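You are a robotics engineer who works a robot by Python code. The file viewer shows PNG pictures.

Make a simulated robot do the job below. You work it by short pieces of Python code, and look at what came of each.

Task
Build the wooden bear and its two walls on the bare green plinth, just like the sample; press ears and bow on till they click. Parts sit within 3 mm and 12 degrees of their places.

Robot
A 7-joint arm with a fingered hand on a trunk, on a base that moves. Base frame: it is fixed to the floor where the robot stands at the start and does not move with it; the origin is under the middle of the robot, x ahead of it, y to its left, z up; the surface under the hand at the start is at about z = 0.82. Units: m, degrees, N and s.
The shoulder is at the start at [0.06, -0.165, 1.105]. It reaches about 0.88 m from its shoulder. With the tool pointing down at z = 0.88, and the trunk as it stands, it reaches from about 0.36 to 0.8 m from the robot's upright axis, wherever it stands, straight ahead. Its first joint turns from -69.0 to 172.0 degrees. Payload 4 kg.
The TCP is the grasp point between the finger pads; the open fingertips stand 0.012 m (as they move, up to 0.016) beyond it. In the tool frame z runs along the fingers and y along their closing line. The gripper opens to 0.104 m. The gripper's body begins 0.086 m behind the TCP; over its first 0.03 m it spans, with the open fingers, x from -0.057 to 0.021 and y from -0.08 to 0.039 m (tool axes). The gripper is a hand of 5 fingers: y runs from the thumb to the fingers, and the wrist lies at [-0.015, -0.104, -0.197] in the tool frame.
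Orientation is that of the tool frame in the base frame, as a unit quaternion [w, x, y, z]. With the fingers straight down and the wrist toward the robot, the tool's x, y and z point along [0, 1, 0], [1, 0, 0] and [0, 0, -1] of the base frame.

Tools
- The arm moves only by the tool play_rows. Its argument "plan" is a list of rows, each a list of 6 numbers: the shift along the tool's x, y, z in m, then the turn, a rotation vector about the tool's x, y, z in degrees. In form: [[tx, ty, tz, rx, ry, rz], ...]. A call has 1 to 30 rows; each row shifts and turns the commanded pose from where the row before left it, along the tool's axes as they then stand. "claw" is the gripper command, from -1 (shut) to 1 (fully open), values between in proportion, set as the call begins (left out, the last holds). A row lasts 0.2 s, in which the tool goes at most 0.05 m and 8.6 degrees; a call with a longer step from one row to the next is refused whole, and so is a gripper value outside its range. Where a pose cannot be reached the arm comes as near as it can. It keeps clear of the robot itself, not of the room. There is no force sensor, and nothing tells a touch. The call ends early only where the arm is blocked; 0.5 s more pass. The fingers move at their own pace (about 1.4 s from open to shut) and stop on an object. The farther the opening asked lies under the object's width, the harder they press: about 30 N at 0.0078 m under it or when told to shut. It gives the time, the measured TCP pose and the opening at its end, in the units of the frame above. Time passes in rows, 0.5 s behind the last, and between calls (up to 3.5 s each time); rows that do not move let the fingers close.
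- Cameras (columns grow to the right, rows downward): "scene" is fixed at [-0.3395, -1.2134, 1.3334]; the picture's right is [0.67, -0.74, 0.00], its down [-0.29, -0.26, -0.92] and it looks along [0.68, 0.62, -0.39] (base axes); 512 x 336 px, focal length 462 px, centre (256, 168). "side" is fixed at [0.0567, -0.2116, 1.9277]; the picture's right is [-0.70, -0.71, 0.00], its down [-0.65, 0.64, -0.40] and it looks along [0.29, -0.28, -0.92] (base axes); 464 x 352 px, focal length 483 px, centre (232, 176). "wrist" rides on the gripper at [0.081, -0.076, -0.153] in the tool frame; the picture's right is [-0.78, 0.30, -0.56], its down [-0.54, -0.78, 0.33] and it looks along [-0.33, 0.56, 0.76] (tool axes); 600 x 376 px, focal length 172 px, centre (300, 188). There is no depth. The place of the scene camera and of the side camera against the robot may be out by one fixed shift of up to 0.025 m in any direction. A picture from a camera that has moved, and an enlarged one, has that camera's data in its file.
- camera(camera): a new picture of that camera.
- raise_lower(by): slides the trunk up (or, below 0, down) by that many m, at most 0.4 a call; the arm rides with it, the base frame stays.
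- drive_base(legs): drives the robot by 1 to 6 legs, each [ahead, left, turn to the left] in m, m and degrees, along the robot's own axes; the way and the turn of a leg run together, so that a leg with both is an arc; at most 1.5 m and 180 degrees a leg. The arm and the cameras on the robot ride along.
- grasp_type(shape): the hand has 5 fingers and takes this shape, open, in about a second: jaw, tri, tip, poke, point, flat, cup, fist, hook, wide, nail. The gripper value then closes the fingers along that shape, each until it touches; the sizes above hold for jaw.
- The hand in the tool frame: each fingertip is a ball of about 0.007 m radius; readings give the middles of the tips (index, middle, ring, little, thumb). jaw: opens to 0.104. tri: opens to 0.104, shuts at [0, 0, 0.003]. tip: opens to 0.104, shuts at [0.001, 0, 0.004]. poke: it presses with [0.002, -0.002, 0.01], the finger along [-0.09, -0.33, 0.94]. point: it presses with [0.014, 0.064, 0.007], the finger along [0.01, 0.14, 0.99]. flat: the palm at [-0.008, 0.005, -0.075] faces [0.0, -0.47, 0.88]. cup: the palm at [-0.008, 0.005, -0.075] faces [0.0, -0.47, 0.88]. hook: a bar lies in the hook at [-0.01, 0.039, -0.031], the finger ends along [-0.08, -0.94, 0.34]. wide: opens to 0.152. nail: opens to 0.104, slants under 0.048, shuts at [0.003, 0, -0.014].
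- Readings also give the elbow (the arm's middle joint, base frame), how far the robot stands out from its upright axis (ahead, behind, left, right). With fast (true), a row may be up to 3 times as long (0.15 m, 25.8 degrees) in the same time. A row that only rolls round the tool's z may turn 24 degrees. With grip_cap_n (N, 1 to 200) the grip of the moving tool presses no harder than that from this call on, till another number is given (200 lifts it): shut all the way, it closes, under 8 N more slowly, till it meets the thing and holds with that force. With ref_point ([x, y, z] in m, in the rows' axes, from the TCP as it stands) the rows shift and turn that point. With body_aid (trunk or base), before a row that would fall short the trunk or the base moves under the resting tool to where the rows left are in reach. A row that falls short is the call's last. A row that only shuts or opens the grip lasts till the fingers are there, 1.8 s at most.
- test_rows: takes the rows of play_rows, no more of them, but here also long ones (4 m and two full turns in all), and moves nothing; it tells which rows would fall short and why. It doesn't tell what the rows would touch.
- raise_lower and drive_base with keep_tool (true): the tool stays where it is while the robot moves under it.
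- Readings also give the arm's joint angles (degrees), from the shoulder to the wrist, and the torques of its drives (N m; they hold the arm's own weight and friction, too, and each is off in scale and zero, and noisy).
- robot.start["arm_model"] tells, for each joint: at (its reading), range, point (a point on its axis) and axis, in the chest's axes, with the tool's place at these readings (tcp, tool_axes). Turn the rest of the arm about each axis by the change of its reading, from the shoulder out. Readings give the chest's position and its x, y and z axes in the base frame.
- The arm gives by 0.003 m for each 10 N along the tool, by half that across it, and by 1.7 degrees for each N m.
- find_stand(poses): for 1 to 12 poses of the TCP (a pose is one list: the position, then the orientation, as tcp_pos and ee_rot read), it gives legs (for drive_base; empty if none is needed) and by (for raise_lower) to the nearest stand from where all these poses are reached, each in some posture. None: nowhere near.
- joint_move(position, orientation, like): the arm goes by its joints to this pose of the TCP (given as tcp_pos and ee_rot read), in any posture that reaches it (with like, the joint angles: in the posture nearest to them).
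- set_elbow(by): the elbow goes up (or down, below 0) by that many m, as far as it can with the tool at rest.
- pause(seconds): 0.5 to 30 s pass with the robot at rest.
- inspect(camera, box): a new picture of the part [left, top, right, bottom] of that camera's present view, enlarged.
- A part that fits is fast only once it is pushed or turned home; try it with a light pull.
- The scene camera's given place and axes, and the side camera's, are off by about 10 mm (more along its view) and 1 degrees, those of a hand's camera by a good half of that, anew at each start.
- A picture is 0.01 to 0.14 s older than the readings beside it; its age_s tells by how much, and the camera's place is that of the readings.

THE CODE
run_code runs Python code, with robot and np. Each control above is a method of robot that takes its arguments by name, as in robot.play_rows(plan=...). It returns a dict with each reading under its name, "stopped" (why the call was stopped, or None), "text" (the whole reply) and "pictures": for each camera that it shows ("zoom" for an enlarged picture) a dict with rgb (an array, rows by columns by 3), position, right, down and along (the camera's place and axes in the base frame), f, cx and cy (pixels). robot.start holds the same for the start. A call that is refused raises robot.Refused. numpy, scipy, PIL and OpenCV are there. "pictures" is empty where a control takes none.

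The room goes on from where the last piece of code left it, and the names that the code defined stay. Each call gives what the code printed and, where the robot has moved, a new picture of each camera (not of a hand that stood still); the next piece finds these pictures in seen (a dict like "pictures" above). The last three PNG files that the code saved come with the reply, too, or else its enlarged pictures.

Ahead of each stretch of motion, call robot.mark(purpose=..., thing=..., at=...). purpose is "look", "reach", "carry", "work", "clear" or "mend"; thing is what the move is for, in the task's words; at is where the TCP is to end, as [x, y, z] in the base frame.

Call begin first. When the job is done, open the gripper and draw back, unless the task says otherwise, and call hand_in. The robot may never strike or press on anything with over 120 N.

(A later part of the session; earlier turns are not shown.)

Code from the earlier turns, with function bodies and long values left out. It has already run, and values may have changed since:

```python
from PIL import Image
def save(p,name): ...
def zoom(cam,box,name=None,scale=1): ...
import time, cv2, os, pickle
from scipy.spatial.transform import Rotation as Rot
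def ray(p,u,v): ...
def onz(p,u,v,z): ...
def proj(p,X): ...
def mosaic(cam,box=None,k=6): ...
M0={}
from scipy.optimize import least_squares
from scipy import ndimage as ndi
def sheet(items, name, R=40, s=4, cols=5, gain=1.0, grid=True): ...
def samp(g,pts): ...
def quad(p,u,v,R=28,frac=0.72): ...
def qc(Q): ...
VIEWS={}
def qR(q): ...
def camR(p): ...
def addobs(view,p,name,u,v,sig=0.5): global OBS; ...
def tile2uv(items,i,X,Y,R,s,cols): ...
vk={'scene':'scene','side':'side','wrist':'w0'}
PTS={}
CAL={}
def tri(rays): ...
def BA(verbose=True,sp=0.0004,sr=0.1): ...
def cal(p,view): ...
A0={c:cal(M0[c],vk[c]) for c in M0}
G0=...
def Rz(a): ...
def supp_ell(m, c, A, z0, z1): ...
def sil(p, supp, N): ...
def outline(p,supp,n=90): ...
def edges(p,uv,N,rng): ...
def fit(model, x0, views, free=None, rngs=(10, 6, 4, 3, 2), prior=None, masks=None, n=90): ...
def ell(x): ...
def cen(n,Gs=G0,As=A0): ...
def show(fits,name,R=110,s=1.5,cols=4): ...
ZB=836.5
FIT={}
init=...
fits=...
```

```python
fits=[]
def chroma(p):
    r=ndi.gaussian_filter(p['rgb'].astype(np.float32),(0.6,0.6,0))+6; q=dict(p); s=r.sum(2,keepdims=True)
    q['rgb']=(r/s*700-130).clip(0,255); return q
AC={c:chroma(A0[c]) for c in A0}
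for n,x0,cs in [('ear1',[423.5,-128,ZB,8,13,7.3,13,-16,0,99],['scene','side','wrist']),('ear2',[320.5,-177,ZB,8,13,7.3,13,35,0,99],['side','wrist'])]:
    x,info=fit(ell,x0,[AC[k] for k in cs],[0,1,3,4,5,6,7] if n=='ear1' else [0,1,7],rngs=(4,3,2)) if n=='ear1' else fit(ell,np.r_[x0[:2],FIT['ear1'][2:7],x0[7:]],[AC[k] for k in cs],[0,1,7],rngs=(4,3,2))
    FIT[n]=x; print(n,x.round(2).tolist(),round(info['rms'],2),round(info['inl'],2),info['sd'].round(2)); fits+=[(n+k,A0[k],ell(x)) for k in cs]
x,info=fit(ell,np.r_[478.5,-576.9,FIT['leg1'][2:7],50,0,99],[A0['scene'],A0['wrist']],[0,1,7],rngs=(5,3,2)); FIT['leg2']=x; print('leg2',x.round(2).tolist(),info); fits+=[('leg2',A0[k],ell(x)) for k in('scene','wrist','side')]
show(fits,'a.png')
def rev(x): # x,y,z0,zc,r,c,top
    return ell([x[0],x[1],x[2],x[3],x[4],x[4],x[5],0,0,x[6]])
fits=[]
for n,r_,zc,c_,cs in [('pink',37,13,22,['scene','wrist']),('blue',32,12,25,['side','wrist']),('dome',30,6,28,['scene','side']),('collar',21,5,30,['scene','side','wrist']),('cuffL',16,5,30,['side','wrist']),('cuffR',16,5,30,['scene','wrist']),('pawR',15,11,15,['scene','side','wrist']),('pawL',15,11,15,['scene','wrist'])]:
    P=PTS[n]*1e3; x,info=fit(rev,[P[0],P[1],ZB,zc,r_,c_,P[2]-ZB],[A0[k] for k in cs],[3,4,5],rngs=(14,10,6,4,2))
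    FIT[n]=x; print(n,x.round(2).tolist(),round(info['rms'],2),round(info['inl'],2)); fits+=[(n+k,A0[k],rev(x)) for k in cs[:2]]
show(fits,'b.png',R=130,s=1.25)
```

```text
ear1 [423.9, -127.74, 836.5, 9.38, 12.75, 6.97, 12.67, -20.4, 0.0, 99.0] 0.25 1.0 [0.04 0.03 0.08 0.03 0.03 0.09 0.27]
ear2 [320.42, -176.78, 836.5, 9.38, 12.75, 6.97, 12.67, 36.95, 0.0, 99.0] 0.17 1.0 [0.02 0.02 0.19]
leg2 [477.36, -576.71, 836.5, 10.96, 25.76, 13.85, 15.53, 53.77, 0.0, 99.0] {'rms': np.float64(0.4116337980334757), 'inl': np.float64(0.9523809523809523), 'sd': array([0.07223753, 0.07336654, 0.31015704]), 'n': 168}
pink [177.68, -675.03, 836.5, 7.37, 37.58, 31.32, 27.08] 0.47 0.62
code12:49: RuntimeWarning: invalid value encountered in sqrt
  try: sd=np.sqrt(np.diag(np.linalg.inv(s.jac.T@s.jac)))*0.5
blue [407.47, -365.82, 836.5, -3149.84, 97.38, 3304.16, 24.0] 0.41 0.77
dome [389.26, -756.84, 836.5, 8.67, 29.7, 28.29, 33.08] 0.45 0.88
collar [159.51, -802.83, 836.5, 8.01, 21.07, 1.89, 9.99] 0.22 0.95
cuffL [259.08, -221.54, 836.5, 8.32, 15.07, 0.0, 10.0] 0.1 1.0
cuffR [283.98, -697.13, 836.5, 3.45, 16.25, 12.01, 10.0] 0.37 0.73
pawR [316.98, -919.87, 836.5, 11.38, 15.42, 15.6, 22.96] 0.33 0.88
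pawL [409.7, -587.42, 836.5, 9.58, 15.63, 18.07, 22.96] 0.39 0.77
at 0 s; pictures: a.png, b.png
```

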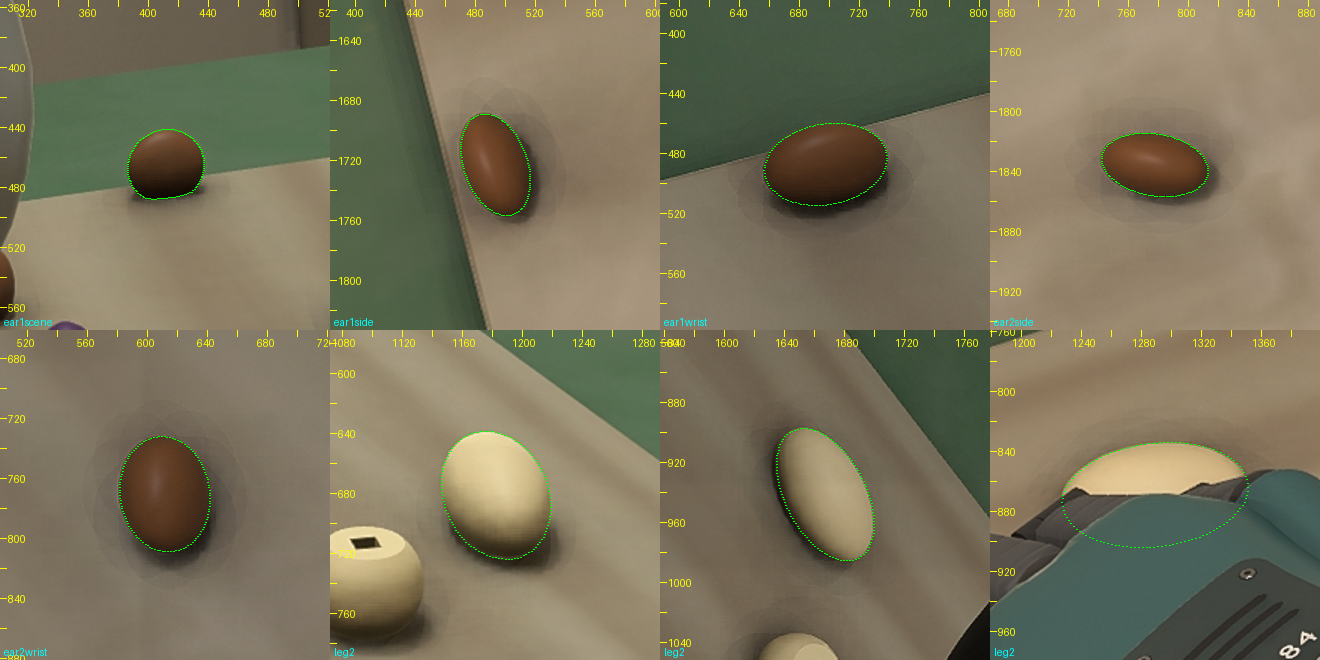

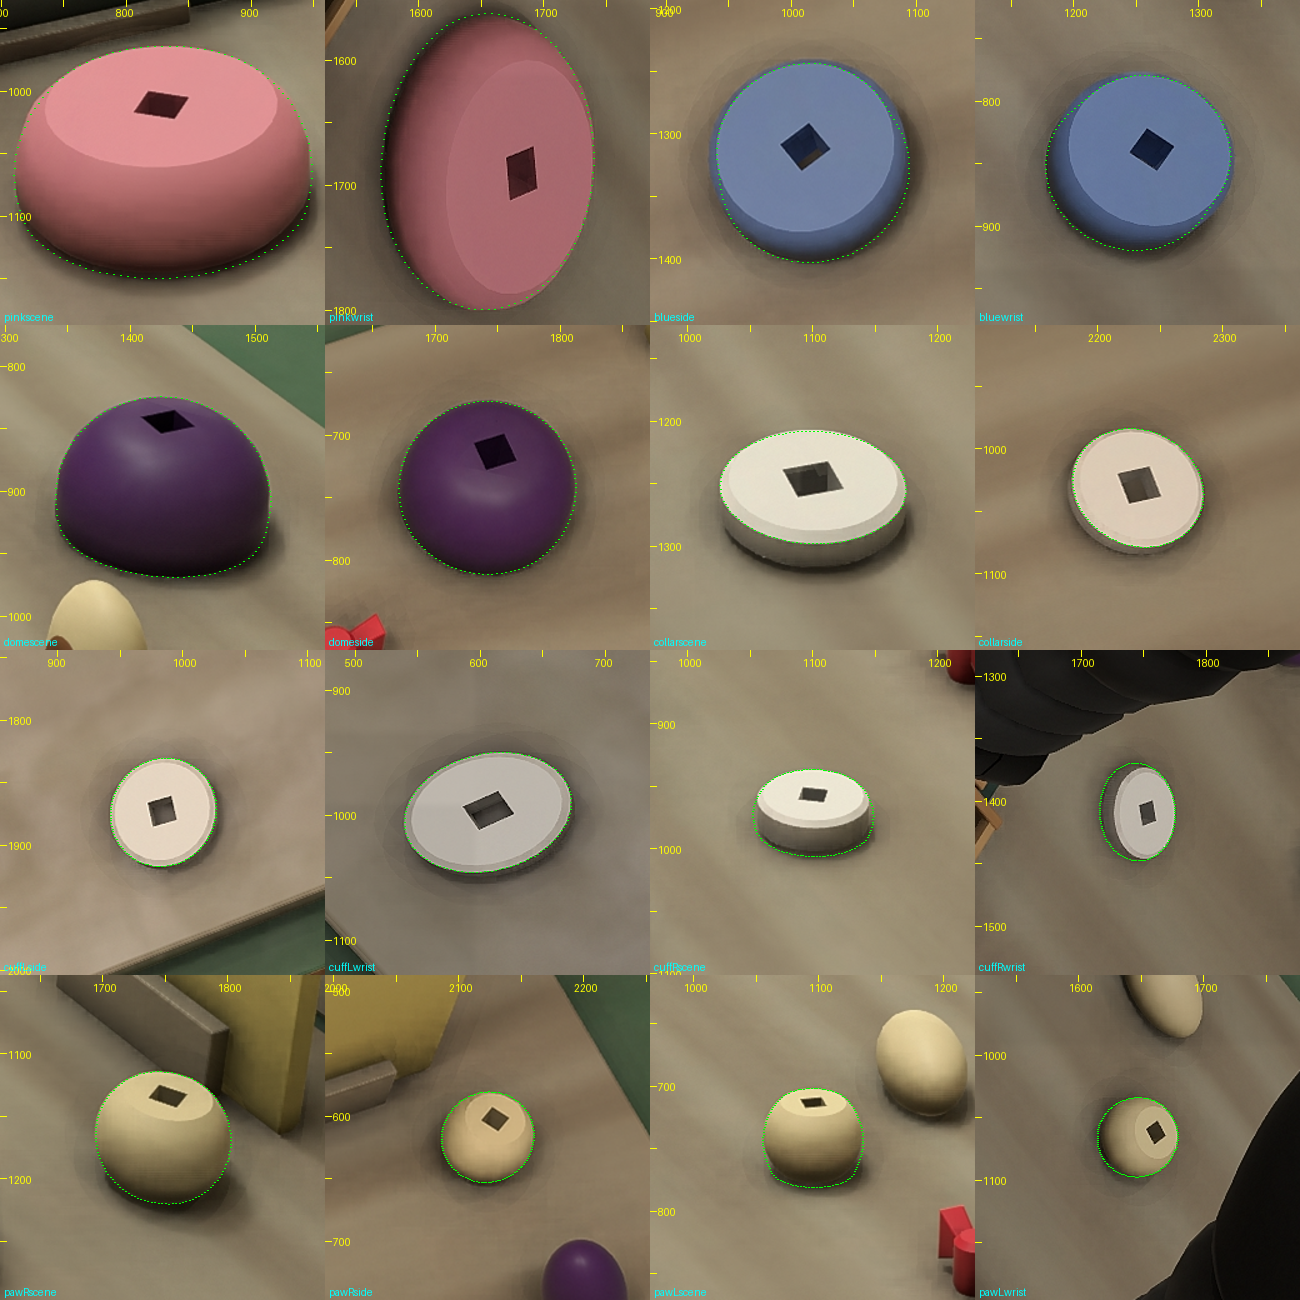

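```python
GS={'scene':dict(footL=(1002,502),footR=(1075,550),legL=(1050,501),legR=(1123,547),armL=(1093,410),armR=(1219,470),head=(1187,352),earL=(1171,284),earR=(1239,310),pawL=(1076,467),pawR=(1208,550),pink=(1150,510),bow=(1185,292)),
'side':dict(legL=(955,174),legR=(1016,153),armL=(917,103),armR=(1020,72),head=(978,37),pawL=(905,139),pawR=(1018,104),pink=(961,122),bow=(993,5))}
for n in GS['side']: print(n,(cen(n,GS)*1e3).round(1))
ZP=PTS['plFL'][2]*1e3; print(ZP)
SF={};fits=[]
def start(n,zc):
    if n in GS['side']: return cen(n,GS)*1e3
    return onz(A0['scene'],2*GS['scene'][n][0],2*GS['scene'][n][1],zc*1e-3)*1e3
for n,ref,yaw,z0 in [('legL','leg1',-23,ZP-1),('legR','leg1',-23,ZP-1),('armL','armL',-113,ZP+32),('armR','armL',67,ZP+32),('head','head',67,ZP+93)]:
    c=start(n,0); x0=FIT[ref].copy(); x0[:3]=[c[0],c[1],c[2]-x0[3]-(8 if 'arm' in n else 0)]; x0[7]=yaw
    if 'arm' in n: x0[:2]-=7*np.array([np.cos(np.radians(yaw)),np.sin(np.radians(yaw))])
    x,info=fit(ell,x0,[A0['scene'],A0['side']],[0,1,2,7],rngs=(10,8,6,4,3,2)); SF[n]=x
    print(n,x.round(2).tolist(),round(info['rms'],2),round(info['inl'],2),info['sd'].round(2)); fits+=[(n+k,A0[k],ell(x)) for k in('scene','side')]
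zs=(SF['legL'][2]+SF['legR'][2])/2
for n,ref,yaw,z0 in [('footL','footR',67,zs),('footR','footR',67,zs)]:
    x0=FIT[ref].copy(); c=start(n,z0+x0[3]); x0[:3]=[c[0],c[1],z0]; x0[7]=yaw
    x,info=fit(ell,x0,[A0['scene']],[0,1,7],rngs=(10,8,6,4,3,2)); SF[n]=x
    print(n,x.round(2).tolist(),round(info['rms'],2),round(info['inl'],2),info['sd'].round(2)); fits+=[(n,A0['scene'],ell(x))]
show(fits,'a.png',R=130,s=1.25)
```

```text
legL [ 475.6 -959.4  849.7]
legR [  451.8 -1015.2   850.7]
armL [ 531.1 -959.2  895.8]
armR [  489.5 -1048.5   901.1]
head [  517.1 -1008.8   956.1]
pawL [ 532.6 -954.7  849.9]
pawR [  485.2 -1055.9   851.7]
pink [  512.6 -1009.9   846.7]
bow [  508.2 -1004.5   999.3]
856.8347464703826
legL [474.82, -958.8, 839.37, 10.96, 25.76, 13.85, 15.53, -22.72, 0.0, 99.0] 0.29 0.89 [0.06 0.04 0.04 0.21]
legR [451.25, -1014.31, 839.33, 10.96, 25.76, 13.85, 15.53, -23.1, 0.0, 99.0] 0.28 0.91 [0.06 0.04 0.04 0.24]
armL [533.12, -954.93, 872.89, 15.96, 14.38, 14.43, 34.16, -112.11, 30.56, 99.0] 0.46 0.88 [0.11 0.05 0.07 0.65]
armR [486.09, -1053.81, 878.9, 15.96, 14.38, 14.43, 34.16, 68.61, 30.56, 99.0] 0.48 0.74 [0.12 0.06 0.09 0.77]
head [518.49, -1010.01, 934.57, 24.76, 33.89, 29.16, 29.02, 66.33, 0.0, 99.0] 0.42 0.82 [0.07 0.04 0.05 0.5 ]
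footL [439.08, -943.19, 839.35, 17.44, 16.91, 11.25, 24.86, 67.66, 0.0, 99.0] 0.25 1.0 [0.07 0.04 0.34]
footR [415.48, -998.76, 839.35, 17.44, 16.91, 11.25, 24.86, 67.62, 0.0, 99.0] 0.32 0.99 [0.07 0.03 0.33]
at 0 s; pictures: a.png
```

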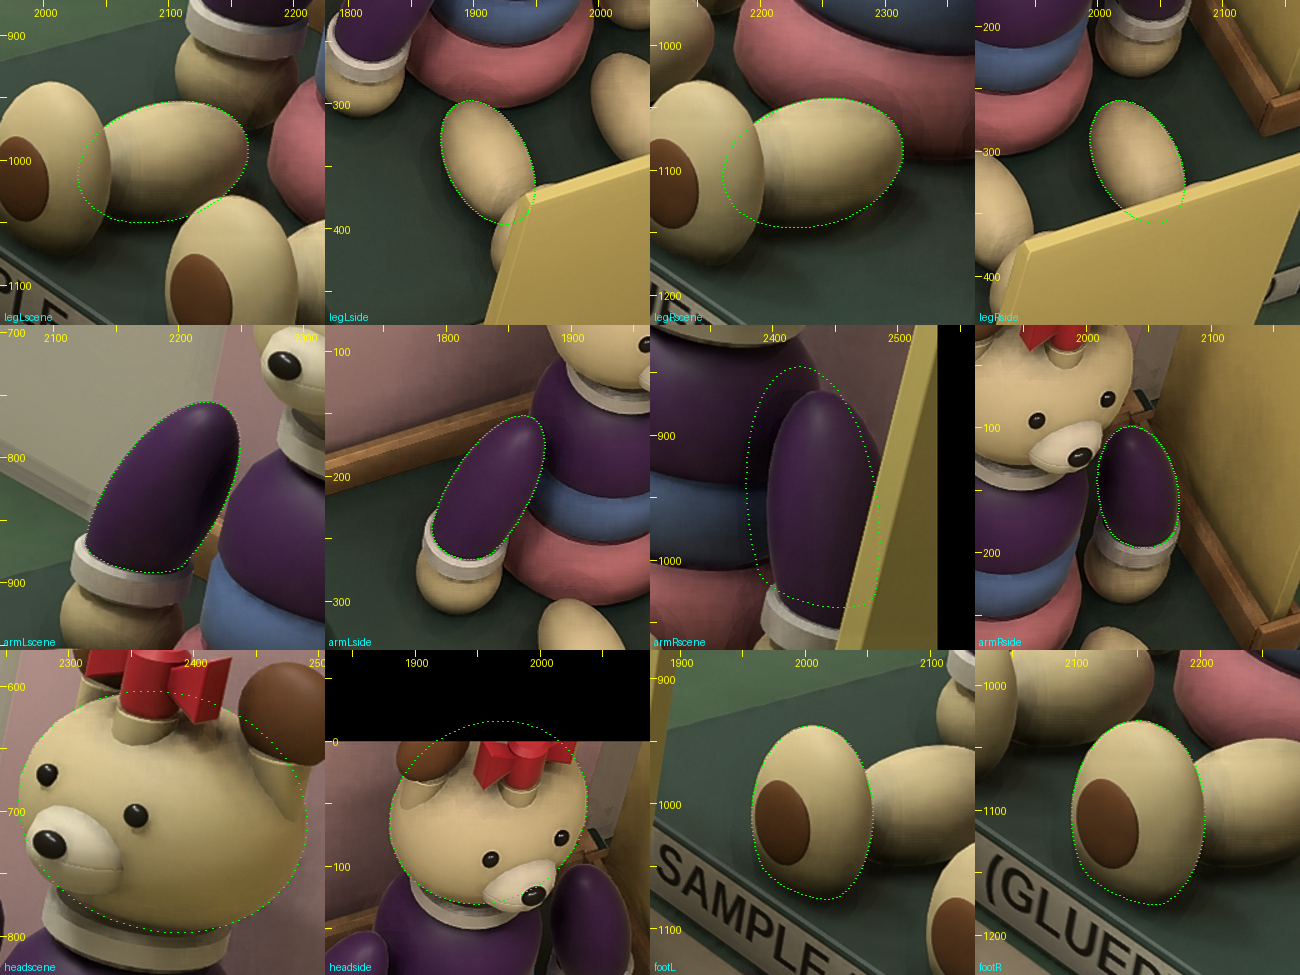

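```python
x0=SF['armL'].copy(); x0[:2]=[489,-1058.5]; x0[7]=67
x,info=fit(ell,x0,[A0['scene'],A0['side']],[0,1,2,7],rngs=(5,4,3,2)); SF['armR']=x; print(x.round(2),info)
YAW=-23.0; RB=Rz(YAW)
def toB(P): return (np.asarray(P)-np.r_[PTS['pC'][:2],PTS['plFL'][2]])@RB*1e3
def frB(b): return np.r_[PTS['pC'][:2],PTS['plFL'][2]]+RB@np.asarray(b,float)*1e-3
for n in('pC','pAL','pAR','pLL','pLR','pFL','pFR','plFL','pw1','pw2','yw1','yw2'): print(n,toB(PTS[n]).round(2))
for n in SF: print('sample',n,((SF[n][:3]-np.r_[SF['head'][:2],839.35])@RB).round(2))
sheet([(M0['scene'],2*u,2*v,'') for u,v in[(355,311),(444,405),(430,410),(284,438)]]+[(M0['wrist'],2*u,2*v,'') for u,v in[(674,514),(808,702),(724,830)]]+[(M0['side'],2*u,2*v,'') for u,v in[(622,642)]],'a.png',R=40,s=4,cols=4)
HP={'scene':dict(hL=(835,417),hB=(860,427),hR=(925,433)),'side':dict(hL=(710,1141),hB=(784,1109),hR=(790,1042)),'wrist':dict(hL=(1326,560),hB=(1369,607),hR=(1423,606))}
ih=[(M0[c],u,v,c+n) for c in HP for n,(u,v) in HP[c].items()]
sheet(ih,'b.png',R=25,s=8,cols=3)
```

```text
[  488.51 -1058.77   873.02    15.96    14.38    14.43    34.16    66.82
    30.56    99.  ] {'rms': np.float64(0.41771142944072726), 'inl': np.float64(0.8231292517006803), 'sd': array([0.08744851, 0.04106601, 0.06090826, 0.47581719]), 'n': 147}
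pC [  0.     0.   118.98]
pAL [-7.95 55.74 57.04]
pAR [ -7.97 -56.8   57.03]
pLL [-60.3   29.66  16.82]
pLR [-60.37 -30.7   16.82]
pFL [-99.52  29.62  19.8 ]
pFR [-99.52 -30.7   19.81]
plFL [-112.99  103.18    0.  ]
pw1 [261.02 398.74 155.49]
pw2 [261.24 223.56 155.5 ]
yw1 [ 260.91 -264.22  155.5 ]
yw2 [ 261.02 -360.6   155.5 ]
sample legL [-6.020e+01  3.008e+01  2.000e-02]
sample legR [-6.021e+01 -3.023e+01 -2.000e-02]
sample armL [-8.05 56.42 33.54]
sample armR [ -8.54 -56.6   33.67]
sample head [ 0.    0.   95.22]
sample footL [-99.2   30.48   0.  ]
sample footR [-99.22 -29.9    0.  ]
at 0 s; pictures: a.png, b.png
```

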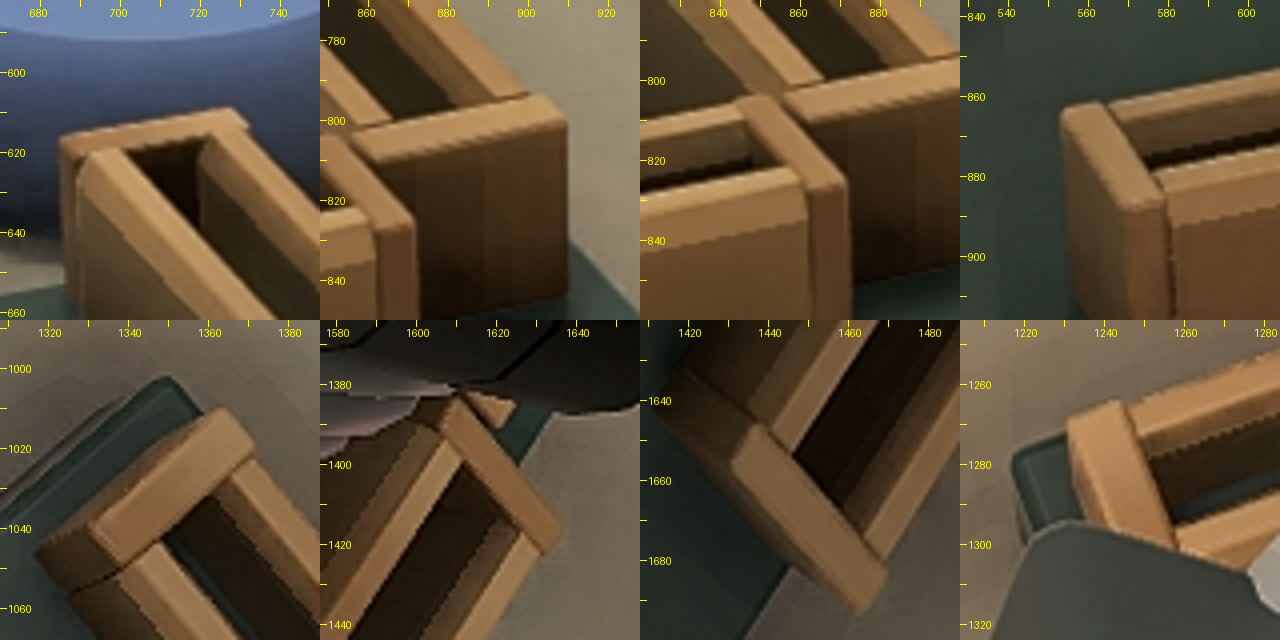

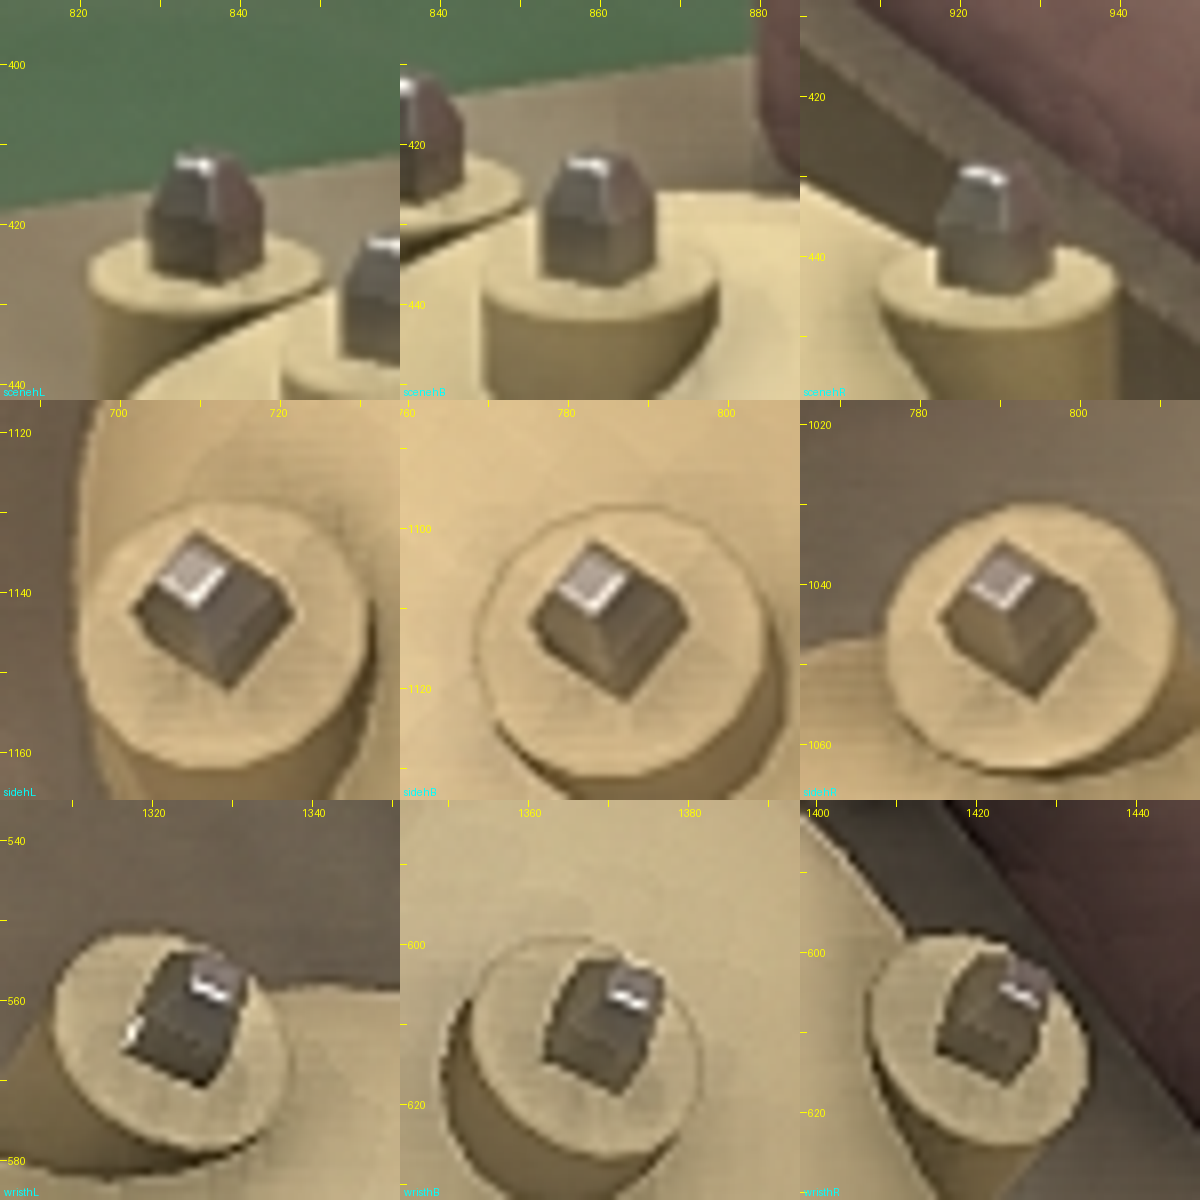

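```python
ph=[(203,157),(597,157),(993,167),(194,570),(593,578),(1002,575),(218,976),(635,984),(1025,982)]
lh=[(c,n) for c in HP for n in HP[c]]
for i,((c,n),xy) in enumerate(zip(lh,ph)): addobs(vk[c],M0[c],n,*tile2uv(ih,i,*xy,25,8,3),0.5)
isl=[(M0['scene'],2*u,2*v,'') for u,v in[(355,311),(444,405),(430,410),(284,438)]]+[(M0['wrist'],2*u,2*v,'') for u,v in[(674,514),(808,702),(724,830)]]
for i,c,n,xy in [(0,'scene','sBL',(155,132)),(4,'wrist','sBL',(170,485)),(2,'scene','sSB',(791,141)),(5,'wrist','sSB',(502.5,475)),(3,'scene','sSF',(1113.5,155)),(6,'wrist','sSF',(810,518))]:
    addobs(vk[c],M0[c],n,*tile2uv(isl,i,*xy,40,4,4),0.8)
BA(False)
A0={c:cal(M0[c],vk[c]) for c in M0}
for n in('sBL','sSB','sSF'): print(n,toB(PTS[n]).round(1))
print('sBR',toB(onz(A0['scene'],*tile2uv(isl,1,459,128,40,4,4),PTS['sBL'][2])).round(1))
for xy in[(160,538),(212,492),(113,558),(256,451)]: print(toB(onz(A0['wrist'],*tile2uv(isl,4,*xy,40,4,4),PTS['sBL'][2])).round(1))
for n in('hL','hB','hR'): print(n,((PTS[n]*1e3-FIT['head'][:3])@Rz(FIT['head'][7]-90)).round(2))
d=PTS['hL']-PTS['hR']; print(np.degrees(np.arctan2(d[1],d[0])))
PARTS={}
for n in FIT:
    print(n,toB(FIT[n][:3]*1e-3).round(1))
print('robot',toB([0,0,0]).round(0),'shoulder',toB([.06,-.165,1.105]).round(0))
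for nm,c,(u,v) in [('b0','wrist',(37,319)),('b1','side',(148,535)),('b2','side',(1078,226)),('b3','side',(1333,663))]: print(nm,toB(onz(A0[c],2*u,2*v,.8362)).round(0))
for nm,c,(u,v) in [('t0','side',(430,1055)),('t1','side',(1390,672)),('t2','side',(0,350)),('t3','side',(820,100)),('t4','wrist',(0,76)),('t5','wrist',(680,30))]: print(nm,toB(onz(A0[c],2*u,2*v,.8194)).round(0))
help(robot.play_rows); help(robot.test_rows)
```

```text
rms 0.26 bad []
handeye deg [ 0.19 -0.25  0.67] [0.26 0.19 0.34] mm [ 0.6 -1.2 -1.5] [5.7 5.7 5.8]
sBL [58.3 97.3 19.3]
sSB [ 46.5 -94.   19.4]
sSF [-58.3 -94.2  19.5]
sBR [ 58.4 -88.   19.3]
[53.9 94.  19.3]
[61.  93.9 19.3]
[48.9 95.6 19.3]
[67.3 94.  19.3]
hL [ 4.31 24.74 56.95]
hB [-12.39  -0.12  61.24]
hR [  5.02 -24.44  56.86]
102.25955864964773
ear1 [  9.5 407.9 -20.3]
ear2 [-66.6 322.3 -20.3]
footL [ 39.9 266.  -20.3]
footR [ 150.4 -267.2  -20.3]
leg1 [ -57.3 -298.   -20.3]
leg2 [234.2  15.5 -20.3]
armL [-70.8 165.4 -20.3]
armR [ 150.4 -367.7  -20.4]
head [192.3 245.  -20.3]
pink [  -3.3 -192.1  -20.3]
blue [ 87.4 182.4 -20.3]
dome [ 223.5 -184.7  -20.3]
collar [  29.9 -316.8  -20.3]
cuffL [-105.5  257.2  -20.3]
cuffR [ 103.2 -170.9  -20.3]
pawR [ 220.6 -363.   -20.3]
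pawL [176.1 -20.8 -20.3]
robot [-431.  360. -857.] shoulder [-311.  231.  248.]
b0 [-140.  420.  -21.]
b1 [297. 421. -21.]
b2 [ 298. -422.  -21.]
b3 [-141. -420.  -21.]
t0 [-163.  325.  -37.]
t1 [-162. -468.  -37.]
t2 [525. 506. -37.]
t3 [ 524. -268.  -37.]
t4 [-79. 594. -37.]
t5 [516. 592. -37.]
Help on function call in module __main__:

call(**given)

Help on function call in module __main__:

call(**given)
at 0 s; pictures: none, as the robot has not moved
```

```python
AM=robot.start['arm_model']; q_at=np.radians(AM['at']); QR=np.radians(AM['range']); AP=np.array(AM['point']); AX=np.array(AM['axis']); AX/=np.linalg.norm(AX,axis=1,keepdims=True)
T_p=np.array(AM['tcp']); T_R=np.array(AM['tool_axes']).T
U,_,V=np.linalg.svd(T_R); T_R=U@V
def rod(a,t):
    K=np.array([[0,-a[2],a[1]],[a[2],0,-a[0]],[-a[1],a[0],0]]); return np.eye(3)+np.sin(t)*K+(1-np.cos(t))*K@K
def fk(q):
    R=np.eye(3);t=np.zeros(3);P=[];A=[]
    for i in range(7):
        P.append(R@AP[i]+t);A.append(R@AX[i])
        r=rod(AX[i],q[i]-q_at[i]); t=R@(AP[i]-r@AP[i])+t; R=R@r
    return R@T_p+t,R@T_R,np.array(P),np.array(A)
def ik(p,R,q0,it=60):
    q=q0.copy()
    for k in range(it):
        tp,tR,P,A=fk(q); e=np.r_[p-tp,0.3*Rot.from_matrix(R@tR.T).as_rotvec()]
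        J=np.r_[np.cross(A,tp-P).T,0.3*A.T]; Ji=J.T@np.linalg.inv(J@J.T+1e-4*np.eye(6))
        m=np.minimum(q-QR[:,0],QR[:,1]-q); g=np.where(q-QR[:,0]<QR[:,1]-q,1,-1)*np.maximum(0.6-m,0)*(0.5 if k<it-10 else 0)
        dq=Ji@e+(np.eye(7)-Ji@J)@g; dq*=min(1,0.4/np.abs(dq).max()); q=np.clip(q+dq,QR[:,0],QR[:,1])
        if k>15 and np.linalg.norm(e)<1e-4 and np.abs(dq).max()<2e-3: break
    m=np.degrees(np.minimum(q-QR[:,0],QR[:,1]-q)).min()
    return q,np.linalg.norm(e),m,P
def toolR(yawB,tilt=0,pitch=0):
    # yawB: heading of tool y in plinth axes; tilt>0: hand leans to its -x side (peg passes on +x); pitch>0: hand leans to the thumb side
    a=np.radians(yawB+YAW); y=np.array([np.cos(a),np.sin(a),0]); z=np.array([0,0,-1.]); R=np.c_[np.cross(y,z),y,z]
    return R@Rot.from_euler('y',tilt,degrees=True).as_matrix()@Rot.from_euler('x',-pitch,degrees=True).as_matrix()
print(toolR(0,27).T@[0,0,1], toolR(0,0,20).T@[0,0,1])
TASK=[('ear1',(9.5,408,-7),-87+180,0),('ear1b',(9.5,408,-7),-87,0),('ear2',(-67,322,-7),-30,0),('cuffL',(-105,257,-10),0,0),('footL',(40,266,0),0,0),('armL',(-71,170,5),0,0),('head',(192,245,8),35,0),('pw',(261,311,140),0,0),('yw',(261,-312,140),0,0),('pawR',(220,-363,-5),-45,0),('armR',(150,-363,5),0,0),('footR',(150,-267,0),0,0),('leg1',(-57,-298,-5),-41,0),('leg2',(234,15,-5),-13,0),('pink',(-3,-192,0),-45,27),('pinkP',(0,0,20),-45,27),('pinkH',(0,0,150),-45,27),('footP',(-99,30,20),0,0),('footP2',(-99,-30,20),0,0),('legP',(-60,30,15),-90,0),('pawLP',(-8,56,15),0,-20),('earP',(5,25,175),0,0),('earP2',(5,-25,175),0,0),('ywP',(-6,-94,200),-90,0),('pwP',(58,5,200),0,0)]
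qn=np.radians([20,50,20,90,30,-60,0])
def evalstand(bx,by,hd,h,verbose=False):
    c=frB([bx,by,0]); c[2]=1.105+h; Rc=Rz(hd+YAW); out=[]
    for n,b,yw,tl in TASK:
        p=Rc.T@(frB(b)-c); R=Rc.T@toolR(yw,tl)
        best=max((ik(p,R,q0,40) for q0 in(q_at,qn)),key=lambda s:s[2]-1e4*max(s[1]-5e-4,0))
        out.append((n,best))
        if verbose: print(n,np.degrees(best[0]).round(0),round(best[1],4),round(best[2]),'elbow',toB(c+Rc@best[3][3]).round(0))
    return out
t=time.time(); evalstand(-431,360,23,0.1,True); print(time.time()-t)
```

```text
[ 0.4539905   0.         -0.89100652] [ 0.          0.34202014 -0.93969262]
ear1 [ 20.  52. -32. 116.  74. -67. -32.] 0.0 28 elbow [-129.   29.  151.]
ear1b [  14.  -23.   -1.  104.  -72. -115.   83.] 0.059 0 elbow [-276.  395.   50.]
ear2 [ -18.   -4.  -13.  142.  -41. -102.   45.] 0.0 2 elbow [-401.  227.   20.]
cuffL [-42.  10.   8. 144.  -4. -79.  27.] 0.0912 0 elbow [-483.   96.   88.]
footL [ -7.  63. -16. 135.  21. -80.  71.] 0.0001 9 elbow [-195.  -42.  191.]
armL [-37.   7.  36. 144.  23. -81.  10.] 0.0427 0 elbow [-466.  109.   72.]
head [ 13.  61. -15. 100.  60. -58.   4.] 0.0 44 elbow [-145.  -14.  189.]
pw [ 50.  49. -33.  95.  37. -89.  45.] 0.0001 26 elbow [-44.  78. 213.]
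yw [ 98.  71. -12.   2.  36. -65. -64.] 0.0952 0 elbow [-95. -26. 344.]
pawR [ 26.  69.  -4.  22.  59. -47.   5.] 0.0837 20 elbow [-84.  -5. 274.]
armR [  1.  77.  -0.  16. 119. -54. -64.] 0.0592 14 elbow [-136.  -46.  278.]
footR [  2.  66.  41.  30.  70. -63. -52.] 0.0 28 elbow [-172.  -48.  224.]
leg1 [-22.  34.  85.  81.  34. -74. -11.] 0.0 41 elbow [-327.    6.   97.]
leg2 [ -4.  64.   7.  85.  44. -58.  34.] 0.0 57 elbow [-185.  -43.  201.]
pink [-21.  25.  81.  91.  51. -74.   7.] 0.0 41 elbow [-345.   43.   70.]
pinkP [-27.  10.  63. 127.  37. -74.  35.] 0.0001 17 elbow [-415.  108.   50.]
pinkH [-37.  29.  75. 135.  51. -88.  54.] 0.0001 9 elbow [-395.    0.  116.]
footP [-37.   5.  69. 137.  52. -84. -15.] 0.0 7 elbow [-473.  113.   74.]
footP2 [-36.  10.  76. 127.  58. -85. -22.] 0.0001 17 elbow [-458.   90.   76.]
legP [ 13. -13.  57. 134. -47. -99.  32.] 0.0 10 elbow [-255.  322.   25.]
pawLP [-33.  23.  40. 137.  16. -82.   5.] 0.0001 7 elbow [-401.   43.   82.]
earP [-40.  45.  76. 131.  66. -93.  15.] 0.0001 13 elbow [-344.  -56.  176.]
earP2 [-40.  44.  80. 123.  68. -93.   6.] 0.0001 21 elbow [-350.  -54.  172.]
ywP [ 71.   9.  70. 118. -77. -82.  -8.] 0.0 26 elbow [  6. 292. 246.]
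pwP [-38.  55.  73. 120.  67. -92.  15.] 0.0001 23 elbow [-296.  -74.  207.]
0.5446310043334961
at 0 s; pictures: none, as the robot has not moved
```

```python
TASK=[t for t in TASK if t[0]!='ear1b']
res=[]
t=time.time()
for hd in (0,23,45):
  for sx in (-330,-380):
    for sy in (-60,20,100):
      for h in (0.1,0.2):
        o=Rz(hd)@np.array([59,-160.5,0]); bx,by=sx-o[0],sy-o[1]
        out=evalstand(bx,by,hd,h)
        bad=[(n,round(b[1]*1e3),round(b[2])) for n,b in out if b[1]>1e-3 or b[2]<10]
        print(hd,sx,sy,h,round(bx),round(by),bad)
print(time.time()-t)
```

```text
0 -330 -60 0.1 -389 100 [('ear2', 42, 0), ('pink', 0, 8), ('pinkP', 0, 1), ('pinkH', 64, 0), ('footP', 73, 0), ('footP2', 103, 0), ('legP', 45, 0), ('earP', 1, 0), ('earP2', 15, 0), ('ywP', 0, 1), ('pwP', 0, 9)]
0 -330 -60 0.2 -389 100 [('ear2', 0, 1), ('pinkH', 16, 0), ('footP', 0, 6), ('footP2', 0, 4), ('legP', 0, 3), ('earP', 0, 2), ('earP2', 0, 0), ('ywP', 7, 0), ('pwP', 0, 9)]
0 -330 20 0.1 -389 180 [('ear2', 1, 0), ('armL', 0, 2), ('pinkP', 0, 0), ('pinkH', 92, 0), ('footP', 105, 0), ('footP2', 84, 0), ('legP', 0, 0), ('pawLP', 0, 6), ('earP', 16, 0), ('earP2', 5, 0), ('pwP', 0, 9)]
0 -330 20 0.2 -389 180 [('ear2', 0, 10), ('pinkH', 29, 0), ('footP', 0, 4), ('footP2', 0, 5), ('legP', 0, 7), ('earP', 0, 0), ('earP2', 0, 1), ('ywP', 0, 9), ('pwP', 0, 9)]
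0 -330 100 0.1 -389 260 [('ear2', 0, 7), ('cuffL', 0, 1), ('armL', 37, 0), ('pinkP', 0, 4), ('pinkH', 54, 0), ('footP', 69, 0), ('footP2', 15, 0), ('legP', 0, 3), ('pawLP', 0, 3), ('earP', 0, 1), ('earP2', 0, 5)]
0 -330 100 0.2 -389 260 [('pawR', 4, 9), ('pinkH', 0, 0), ('footP', 0, 7), ('legP', 0, 10), ('earP', 0, 3), ('earP2', 0, 7)]
0 -380 -60 0.1 -439 100 [('ear2', 29, 0), ('pw', 0, 4), ('pinkP', 0, 9), ('pinkH', 0, 0), ('footP', 16, 0), ('footP2', 35, 0), ('legP', 49, 0), ('earP', 0, 9), ('earP2', 0, 7), ('ywP', 1, 0)]
0 -380 -60 0.2 -439 100 [('ear2', 0, 2), ('pw', 0, 1), ('pinkH', 0, 6), ('footP2', 0, 9), ('legP', 0, 3), ('earP2', 0, 9), ('ywP', 3, 0)]
0 -380 20 0.1 -439 180 [('ear2', 0, 1), ('armL', 0, 8), ('pinkP', 0, 8), ('pinkH', 10, 0), ('footP', 37, 0), ('footP2', 22, 0), ('legP', 0, 0), ('earP', 0, 7), ('earP2', 0, 9)]
0 -380 20 0.2 -439 180 [('pinkH', 0, 5), ('footP', 0, 9), ('legP', 0, 6), ('earP', 0, 9)]
0 -380 100 0.1 -439 260 [('ear2', 0, 8), ('cuffL', 0, 6), ('armL', 0, 3), ('yw', 36, 0), ('pawR', 14, 1), ('pinkH', 0, 2), ('footP', 11, 0), ('footP2', 0, 4), ('legP', 0, 3)]
0 -380 100 0.2 -439 260 [('yw', 49, 0), ('pawR', 45, 25), ('armR', 47, 0), ('pinkH', 0, 8), ('legP', 0, 9)]
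23 -330 -60 0.1 -447 65 [('ear2', 0, 0), ('pink', 0, 8), ('pinkP', 0, 1), ('pinkH', 67, 0), ('footP', 74, 0), ('footP2', 103, 0), ('legP', 56, 0), ('earP', 1, 0), ('earP2', 15, 0), ('ywP', 0, 9), ('pwP', 0, 9)]
23 -330 -60 0.2 -447 65 [('ear2', 0, 8), ('pinkH', 16, 0), ('footP', 0, 6), ('footP2', 0, 4), ('legP', 0, 1), ('earP', 0, 2), ('earP2', 0, 0), ('ywP', 0, 0), ('pwP', 0, 9)]
23 -330 20 0.1 -447 145 [('ear2', 0, 4), ('armL', 0, 2), ('pinkP', 0, 0), ('pinkH', 88, 0), ('footP', 105, 0), ('footP2', 84, 0), ('legP', 0, 0), ('pawLP', 0, 6), ('earP', 16, 0), ('earP2', 5, 0), ('pwP', 0, 9)]
23 -330 20 0.2 -447 145 [('pinkH', 29, 0), ('footP', 0, 4), ('footP2', 0, 5), ('legP', 0, 4), ('earP', 0, 0), ('earP2', 0, 1), ('ywP', 0, 9), ('pwP', 0, 9)]
23 -330 100 0.1 -447 225 [('ear2', 0, 8), ('cuffL', 0, 1), ('armL', 37, 0), ('pinkP', 0, 4), ('pinkH', 52, 0), ('footP', 69, 0), ('footP2', 15, 0), ('legP', 0, 4), ('pawLP', 0, 3), ('earP', 0, 1), ('earP2', 0, 5)]
23 -330 100 0.2 -447 225 [('pawR', 4, 8), ('pinkH', 0, 0), ('footP', 0, 7), ('legP', 0, 8), ('earP', 0, 3), ('earP2', 0, 7)]
23 -380 -60 0.1 -497 65 [('ear2', 0, 1), ('pinkP', 0, 9), ('pinkH', 0, 0), ('footP', 16, 0), ('footP2', 36, 0), ('legP', 34, 0), ('earP', 0, 9), ('earP2', 0, 7)]
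23 -380 -60 0.2 -497 65 [('ear2', 0, 10), ('pinkH', 0, 6), ('footP2', 0, 9), ('legP', 0, 2), ('earP2', 0, 9), ('ywP', 0, 6)]
23 -380 20 0.1 -497 145 [('ear2', 0, 5), ('armL', 0, 8), ('pinkP', 0, 8), ('pinkH', 10, 0), ('footP', 37, 0), ('footP2', 21, 0), ('legP', 0, 1), ('earP', 0, 7), ('earP2', 0, 9)]
23 -380 20 0.2 -497 145 [('pinkH', 0, 5), ('footP', 0, 9), ('legP', 0, 6), ('earP', 0, 9)]
23 -380 100 0.1 -497 225 [('ear2', 0, 7), ('cuffL', 0, 6), ('armL', 0, 3), ('yw', 35, 23), ('pawR', 13, 0), ('pinkH', 0, 2), ('footP', 11, 0), ('footP2', 0, 4), ('legP', 0, 5)]
23 -380 100 0.2 -497 225 [('yw', 58, 0), ('pawR', 60, 23), ('armR', 46, 23), ('pinkH', 0, 8), ('legP', 0, 10)]
45 -330 -60 0.1 -485 12 [('ear2', 0, 2), ('cuffL', 0, 10), ('pink', 0, 8), ('pinkP', 0, 1), ('pinkH', 69, 0), ('footP', 73, 0), ('footP2', 104, 0), ('legP', 31, 0), ('earP', 1, 0), ('earP2', 14, 0), ('ywP', 0, 7), ('pwP', 0, 9)]
45 -330 -60 0.2 -485 12 [('ear2', 0, 9), ('pinkH', 16, 0), ('footP', 0, 6), ('footP2', 0, 4), ('legP', 0, 2), ('earP', 0, 2), ('earP2', 0, 0), ('ywP', 0, 3), ('pwP', 0, 9)]
45 -330 20 0.1 -485 92 [('ear2', 0, 4), ('armL', 0, 2), ('pinkP', 0, 0), ('pinkH', 67, 0), ('footP', 106, 0), ('footP2', 85, 0), ('legP', 2, 0), ('pawLP', 0, 6), ('earP', 15, 0), ('earP2', 5, 0), ('pwP', 0, 9)]
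45 -330 20 0.2 -485 92 [('pinkH', 29, 0), ('footP', 0, 4), ('footP2', 0, 5), ('legP', 0, 5), ('earP', 0, 0), ('earP2', 0, 1), ('pwP', 0, 9)]
45 -330 100 0.1 -485 172 [('ear2', 0, 6), ('cuffL', 0, 1), ('armL', 37, 0), ('pinkP', 0, 4), ('pinkH', 50, 0), ('footP', 70, 0), ('footP2', 15, 0), ('legP', 0, 1), ('pawLP', 0, 3), ('earP', 0, 1), ('earP2', 0, 5)]
45 -330 100 0.2 -485 172 [('pawR', 4, 8), ('pinkH', 0, 1), ('footP', 0, 7), ('legP', 0, 9), ('earP', 0, 3), ('earP2', 0, 7)]
45 -380 -60 0.1 -535 12 [('ear2', 0, 4), ('pinkP', 0, 9), ('pinkH', 0, 0), ('footP', 16, 0), ('footP2', 36, 0), ('legP', 3, 0), ('earP', 0, 9), ('earP2', 0, 7), ('ywP', 0, 10)]
45 -380 -60 0.2 -535 12 [('pinkH', 0, 6), ('footP2', 0, 9), ('legP', 0, 4), ('earP2', 0, 9), ('ywP', 0, 7)]
45 -380 20 0.1 -535 92 [('ear2', 0, 6), ('armL', 0, 8), ('pinkP', 0, 8), ('pinkH', 7, 0), ('footP', 37, 0), ('footP2', 21, 0), ('legP', 0, 1), ('earP', 0, 7), ('earP2', 0, 9)]
45 -380 20 0.2 -535 92 [('pinkH', 0, 5), ('footP', 0, 9), ('legP', 0, 7), ('earP', 0, 9)]
45 -380 100 0.1 -535 172 [('ear2', 0, 8), ('cuffL', 0, 6), ('armL', 0, 3), ('yw', 20, 5), ('pawR', 10, 9), ('pinkH', 0, 2), ('footP', 11, 0), ('footP2', 0, 4), ('legP', 0, 5)]
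45 -380 100 0.2 -535 172 [('yw', 31, 2), ('pawR', 76, 0), ('armR', 29, 23), ('pinkH', 0, 8)]
19.869624137878418
at 0 s; pictures: none, as the robot has not moved
```

```python
LOG=[]
def rd(r,tag=''):
    global LAST
    LAST=r; LOG.append((tag,{k:v for k,v in r.items() if k!='pictures'}))
    print(tag,'t',r['t'],'tcp',r['tcp_pos'],'B',toB(r['tcp_pos']).round(1),'q',r['ee_rot'],'w',r['width'],'stopped',r['stopped'])
    print('   j',r['joint angles'],'elbowB',toB(r['elbow']).round(0),'tq',r['joint torques'])
    return r
robot.mark(purpose='reach',thing='pink ring of the body',at=[0.178,-0.675,0.855])
r=rd(robot.drive_base(legs=[[-0.147,-0.171,0]]),'drive')
r=rd(robot.raise_lower(by=0.22,keep_tool=True),'trunk')
r=rd(robot.grasp_type(shape='tri'),'tri'); print(r['text'])
```

```text
drive t 2.2 tcp [0.147, -0.5852, 1.133] B [ -66.6 -121.4  276.2] q [-0.002, 0.705, 0.709, 0.001] w 0.1035 stopped None
   j [-15.3, 78.0, 77.7, 119.4, 95.8, -115.2, 19.4] elbowB [-257. -300.  196.] tq [3.9, 16.14, 4.88, -1.1, -0.1, 0.73, 0.0]
trunk t 6.0 tcp [0.1459, -0.5859, 1.1315] B [ -67.3 -122.4  274.7] q [-0.002, 0.705, 0.709, 0.001] w 0.1035 stopped None
   j [-26.3, 42.4, 64.0, 134.8, 71.1, -98.6, 0.2] elbowB [-374. -247.  250.] tq [1.5, 12.87, 5.59, 1.88, 0.06, 0.75, -0.12]
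tri t 6.9 tcp [0.1458, -0.5862, 1.132] B [ -67.3 -122.8  275.2] q [-0.001, 0.705, 0.709, 0.0] w 0.1021 stopped None
   j [-26.2, 42.5, 64.0, 134.9, 71.2, -98.7, 0.3] elbowB [-377. -246.  251.] tq [1.87, 13.32, 5.55, 1.7, -0.02, 0.76, -0.11]
t: 6.9
tcp_pos: [0.1458, -0.5862, 1.132]
ee_rot: [-0.001, 0.705, 0.709, 0.0]
width: 0.1021
shape: tri
fingertips: [[0.0079, 0.0578, 0.0032], [-0.0088, 0.0591, 0.0043], [-0.0247, -0.0085, -0.0502], [-0.0363, -0.0092, -0.0554], [-0.0003, -0.0595, 0.0026]]
joint angles: [-26.2, 42.5, 64.0, 134.9, 71.2, -98.7, 0.3]
joint torques: [1.87, 13.32, 5.55, 1.7, -0.02, 0.76, -0.11]
elbow: [-0.1873, -0.5787, 1.1073]
trunk travel left (down, up): [-0.82, 0.09]
robot x, y, heading: [-0.1491, -0.1701, 0.0]
stands out: [0.371, 0.24, 0.24, 0.488]
chest position: [-0.151, -0.1773, 1.3246]
chest axes: [[1.0, 0.0032, -0.0002], [-0.0032, 1.0, 0.0037], [0.0002, -0.0037, 1.0]]
at 7 s; pictures: scene, wrist, side
```

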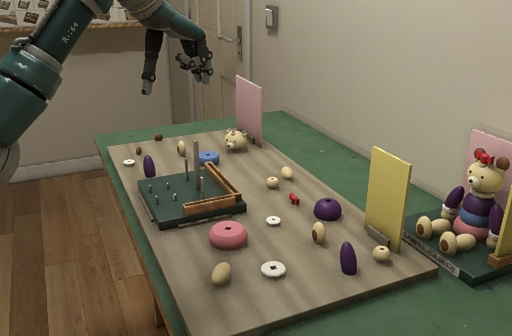

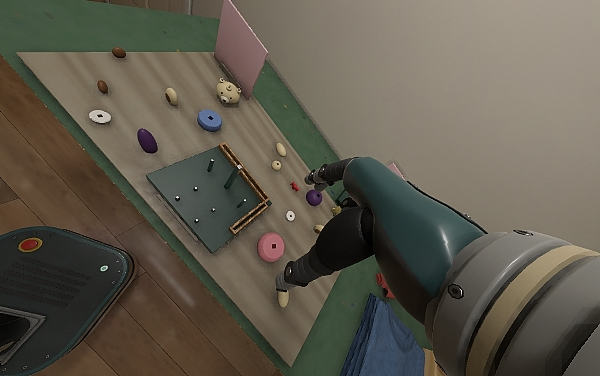

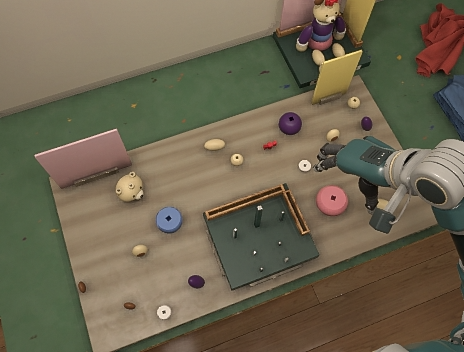

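```python
M1={}
M1['wrist']=mosaic('wrist',[70,60,350,320])
M1['side']=mosaic('side',[100,100,420,300])
M1['scene']=mosaic('scene',[110,0,300,200])
def wview(key,p):
    VIEWS[key]=dict(R=camR(p),p=p['position'].copy())
def wcal(p):
    R=camR(p); q=dict(p); R2=R@CAL['dR']; q.update(position=p['position']+R@CAL['dp'],right=R2[:,0],down=R2[:,1],along=R2[:,2]); return q
wview('w1',M1['wrist']); pw=wcal(M1['wrist'])
names=['pink','blue','dome','cuffL','cuffR','pawL','pFL','pFR','pLL','pLR','pAL','pAR','pC','hL','hB','hR','sBL','sSB','sSF','plFL']
sheet([(pw,*proj(pw,PTS[n]),n,proj(pw,PTS[n])) for n in names],'a.png',R=32,s=4,cols=5)
Image.fromarray(M1['scene']['rgb'][:600]).save('b.png')
Image.fromarray(M1['side']['rgb']).resize((1280,800),Image.LANCZOS).save('c.png')
```

```text
at 7 s; pictures: a.png, b.png, c.png
```

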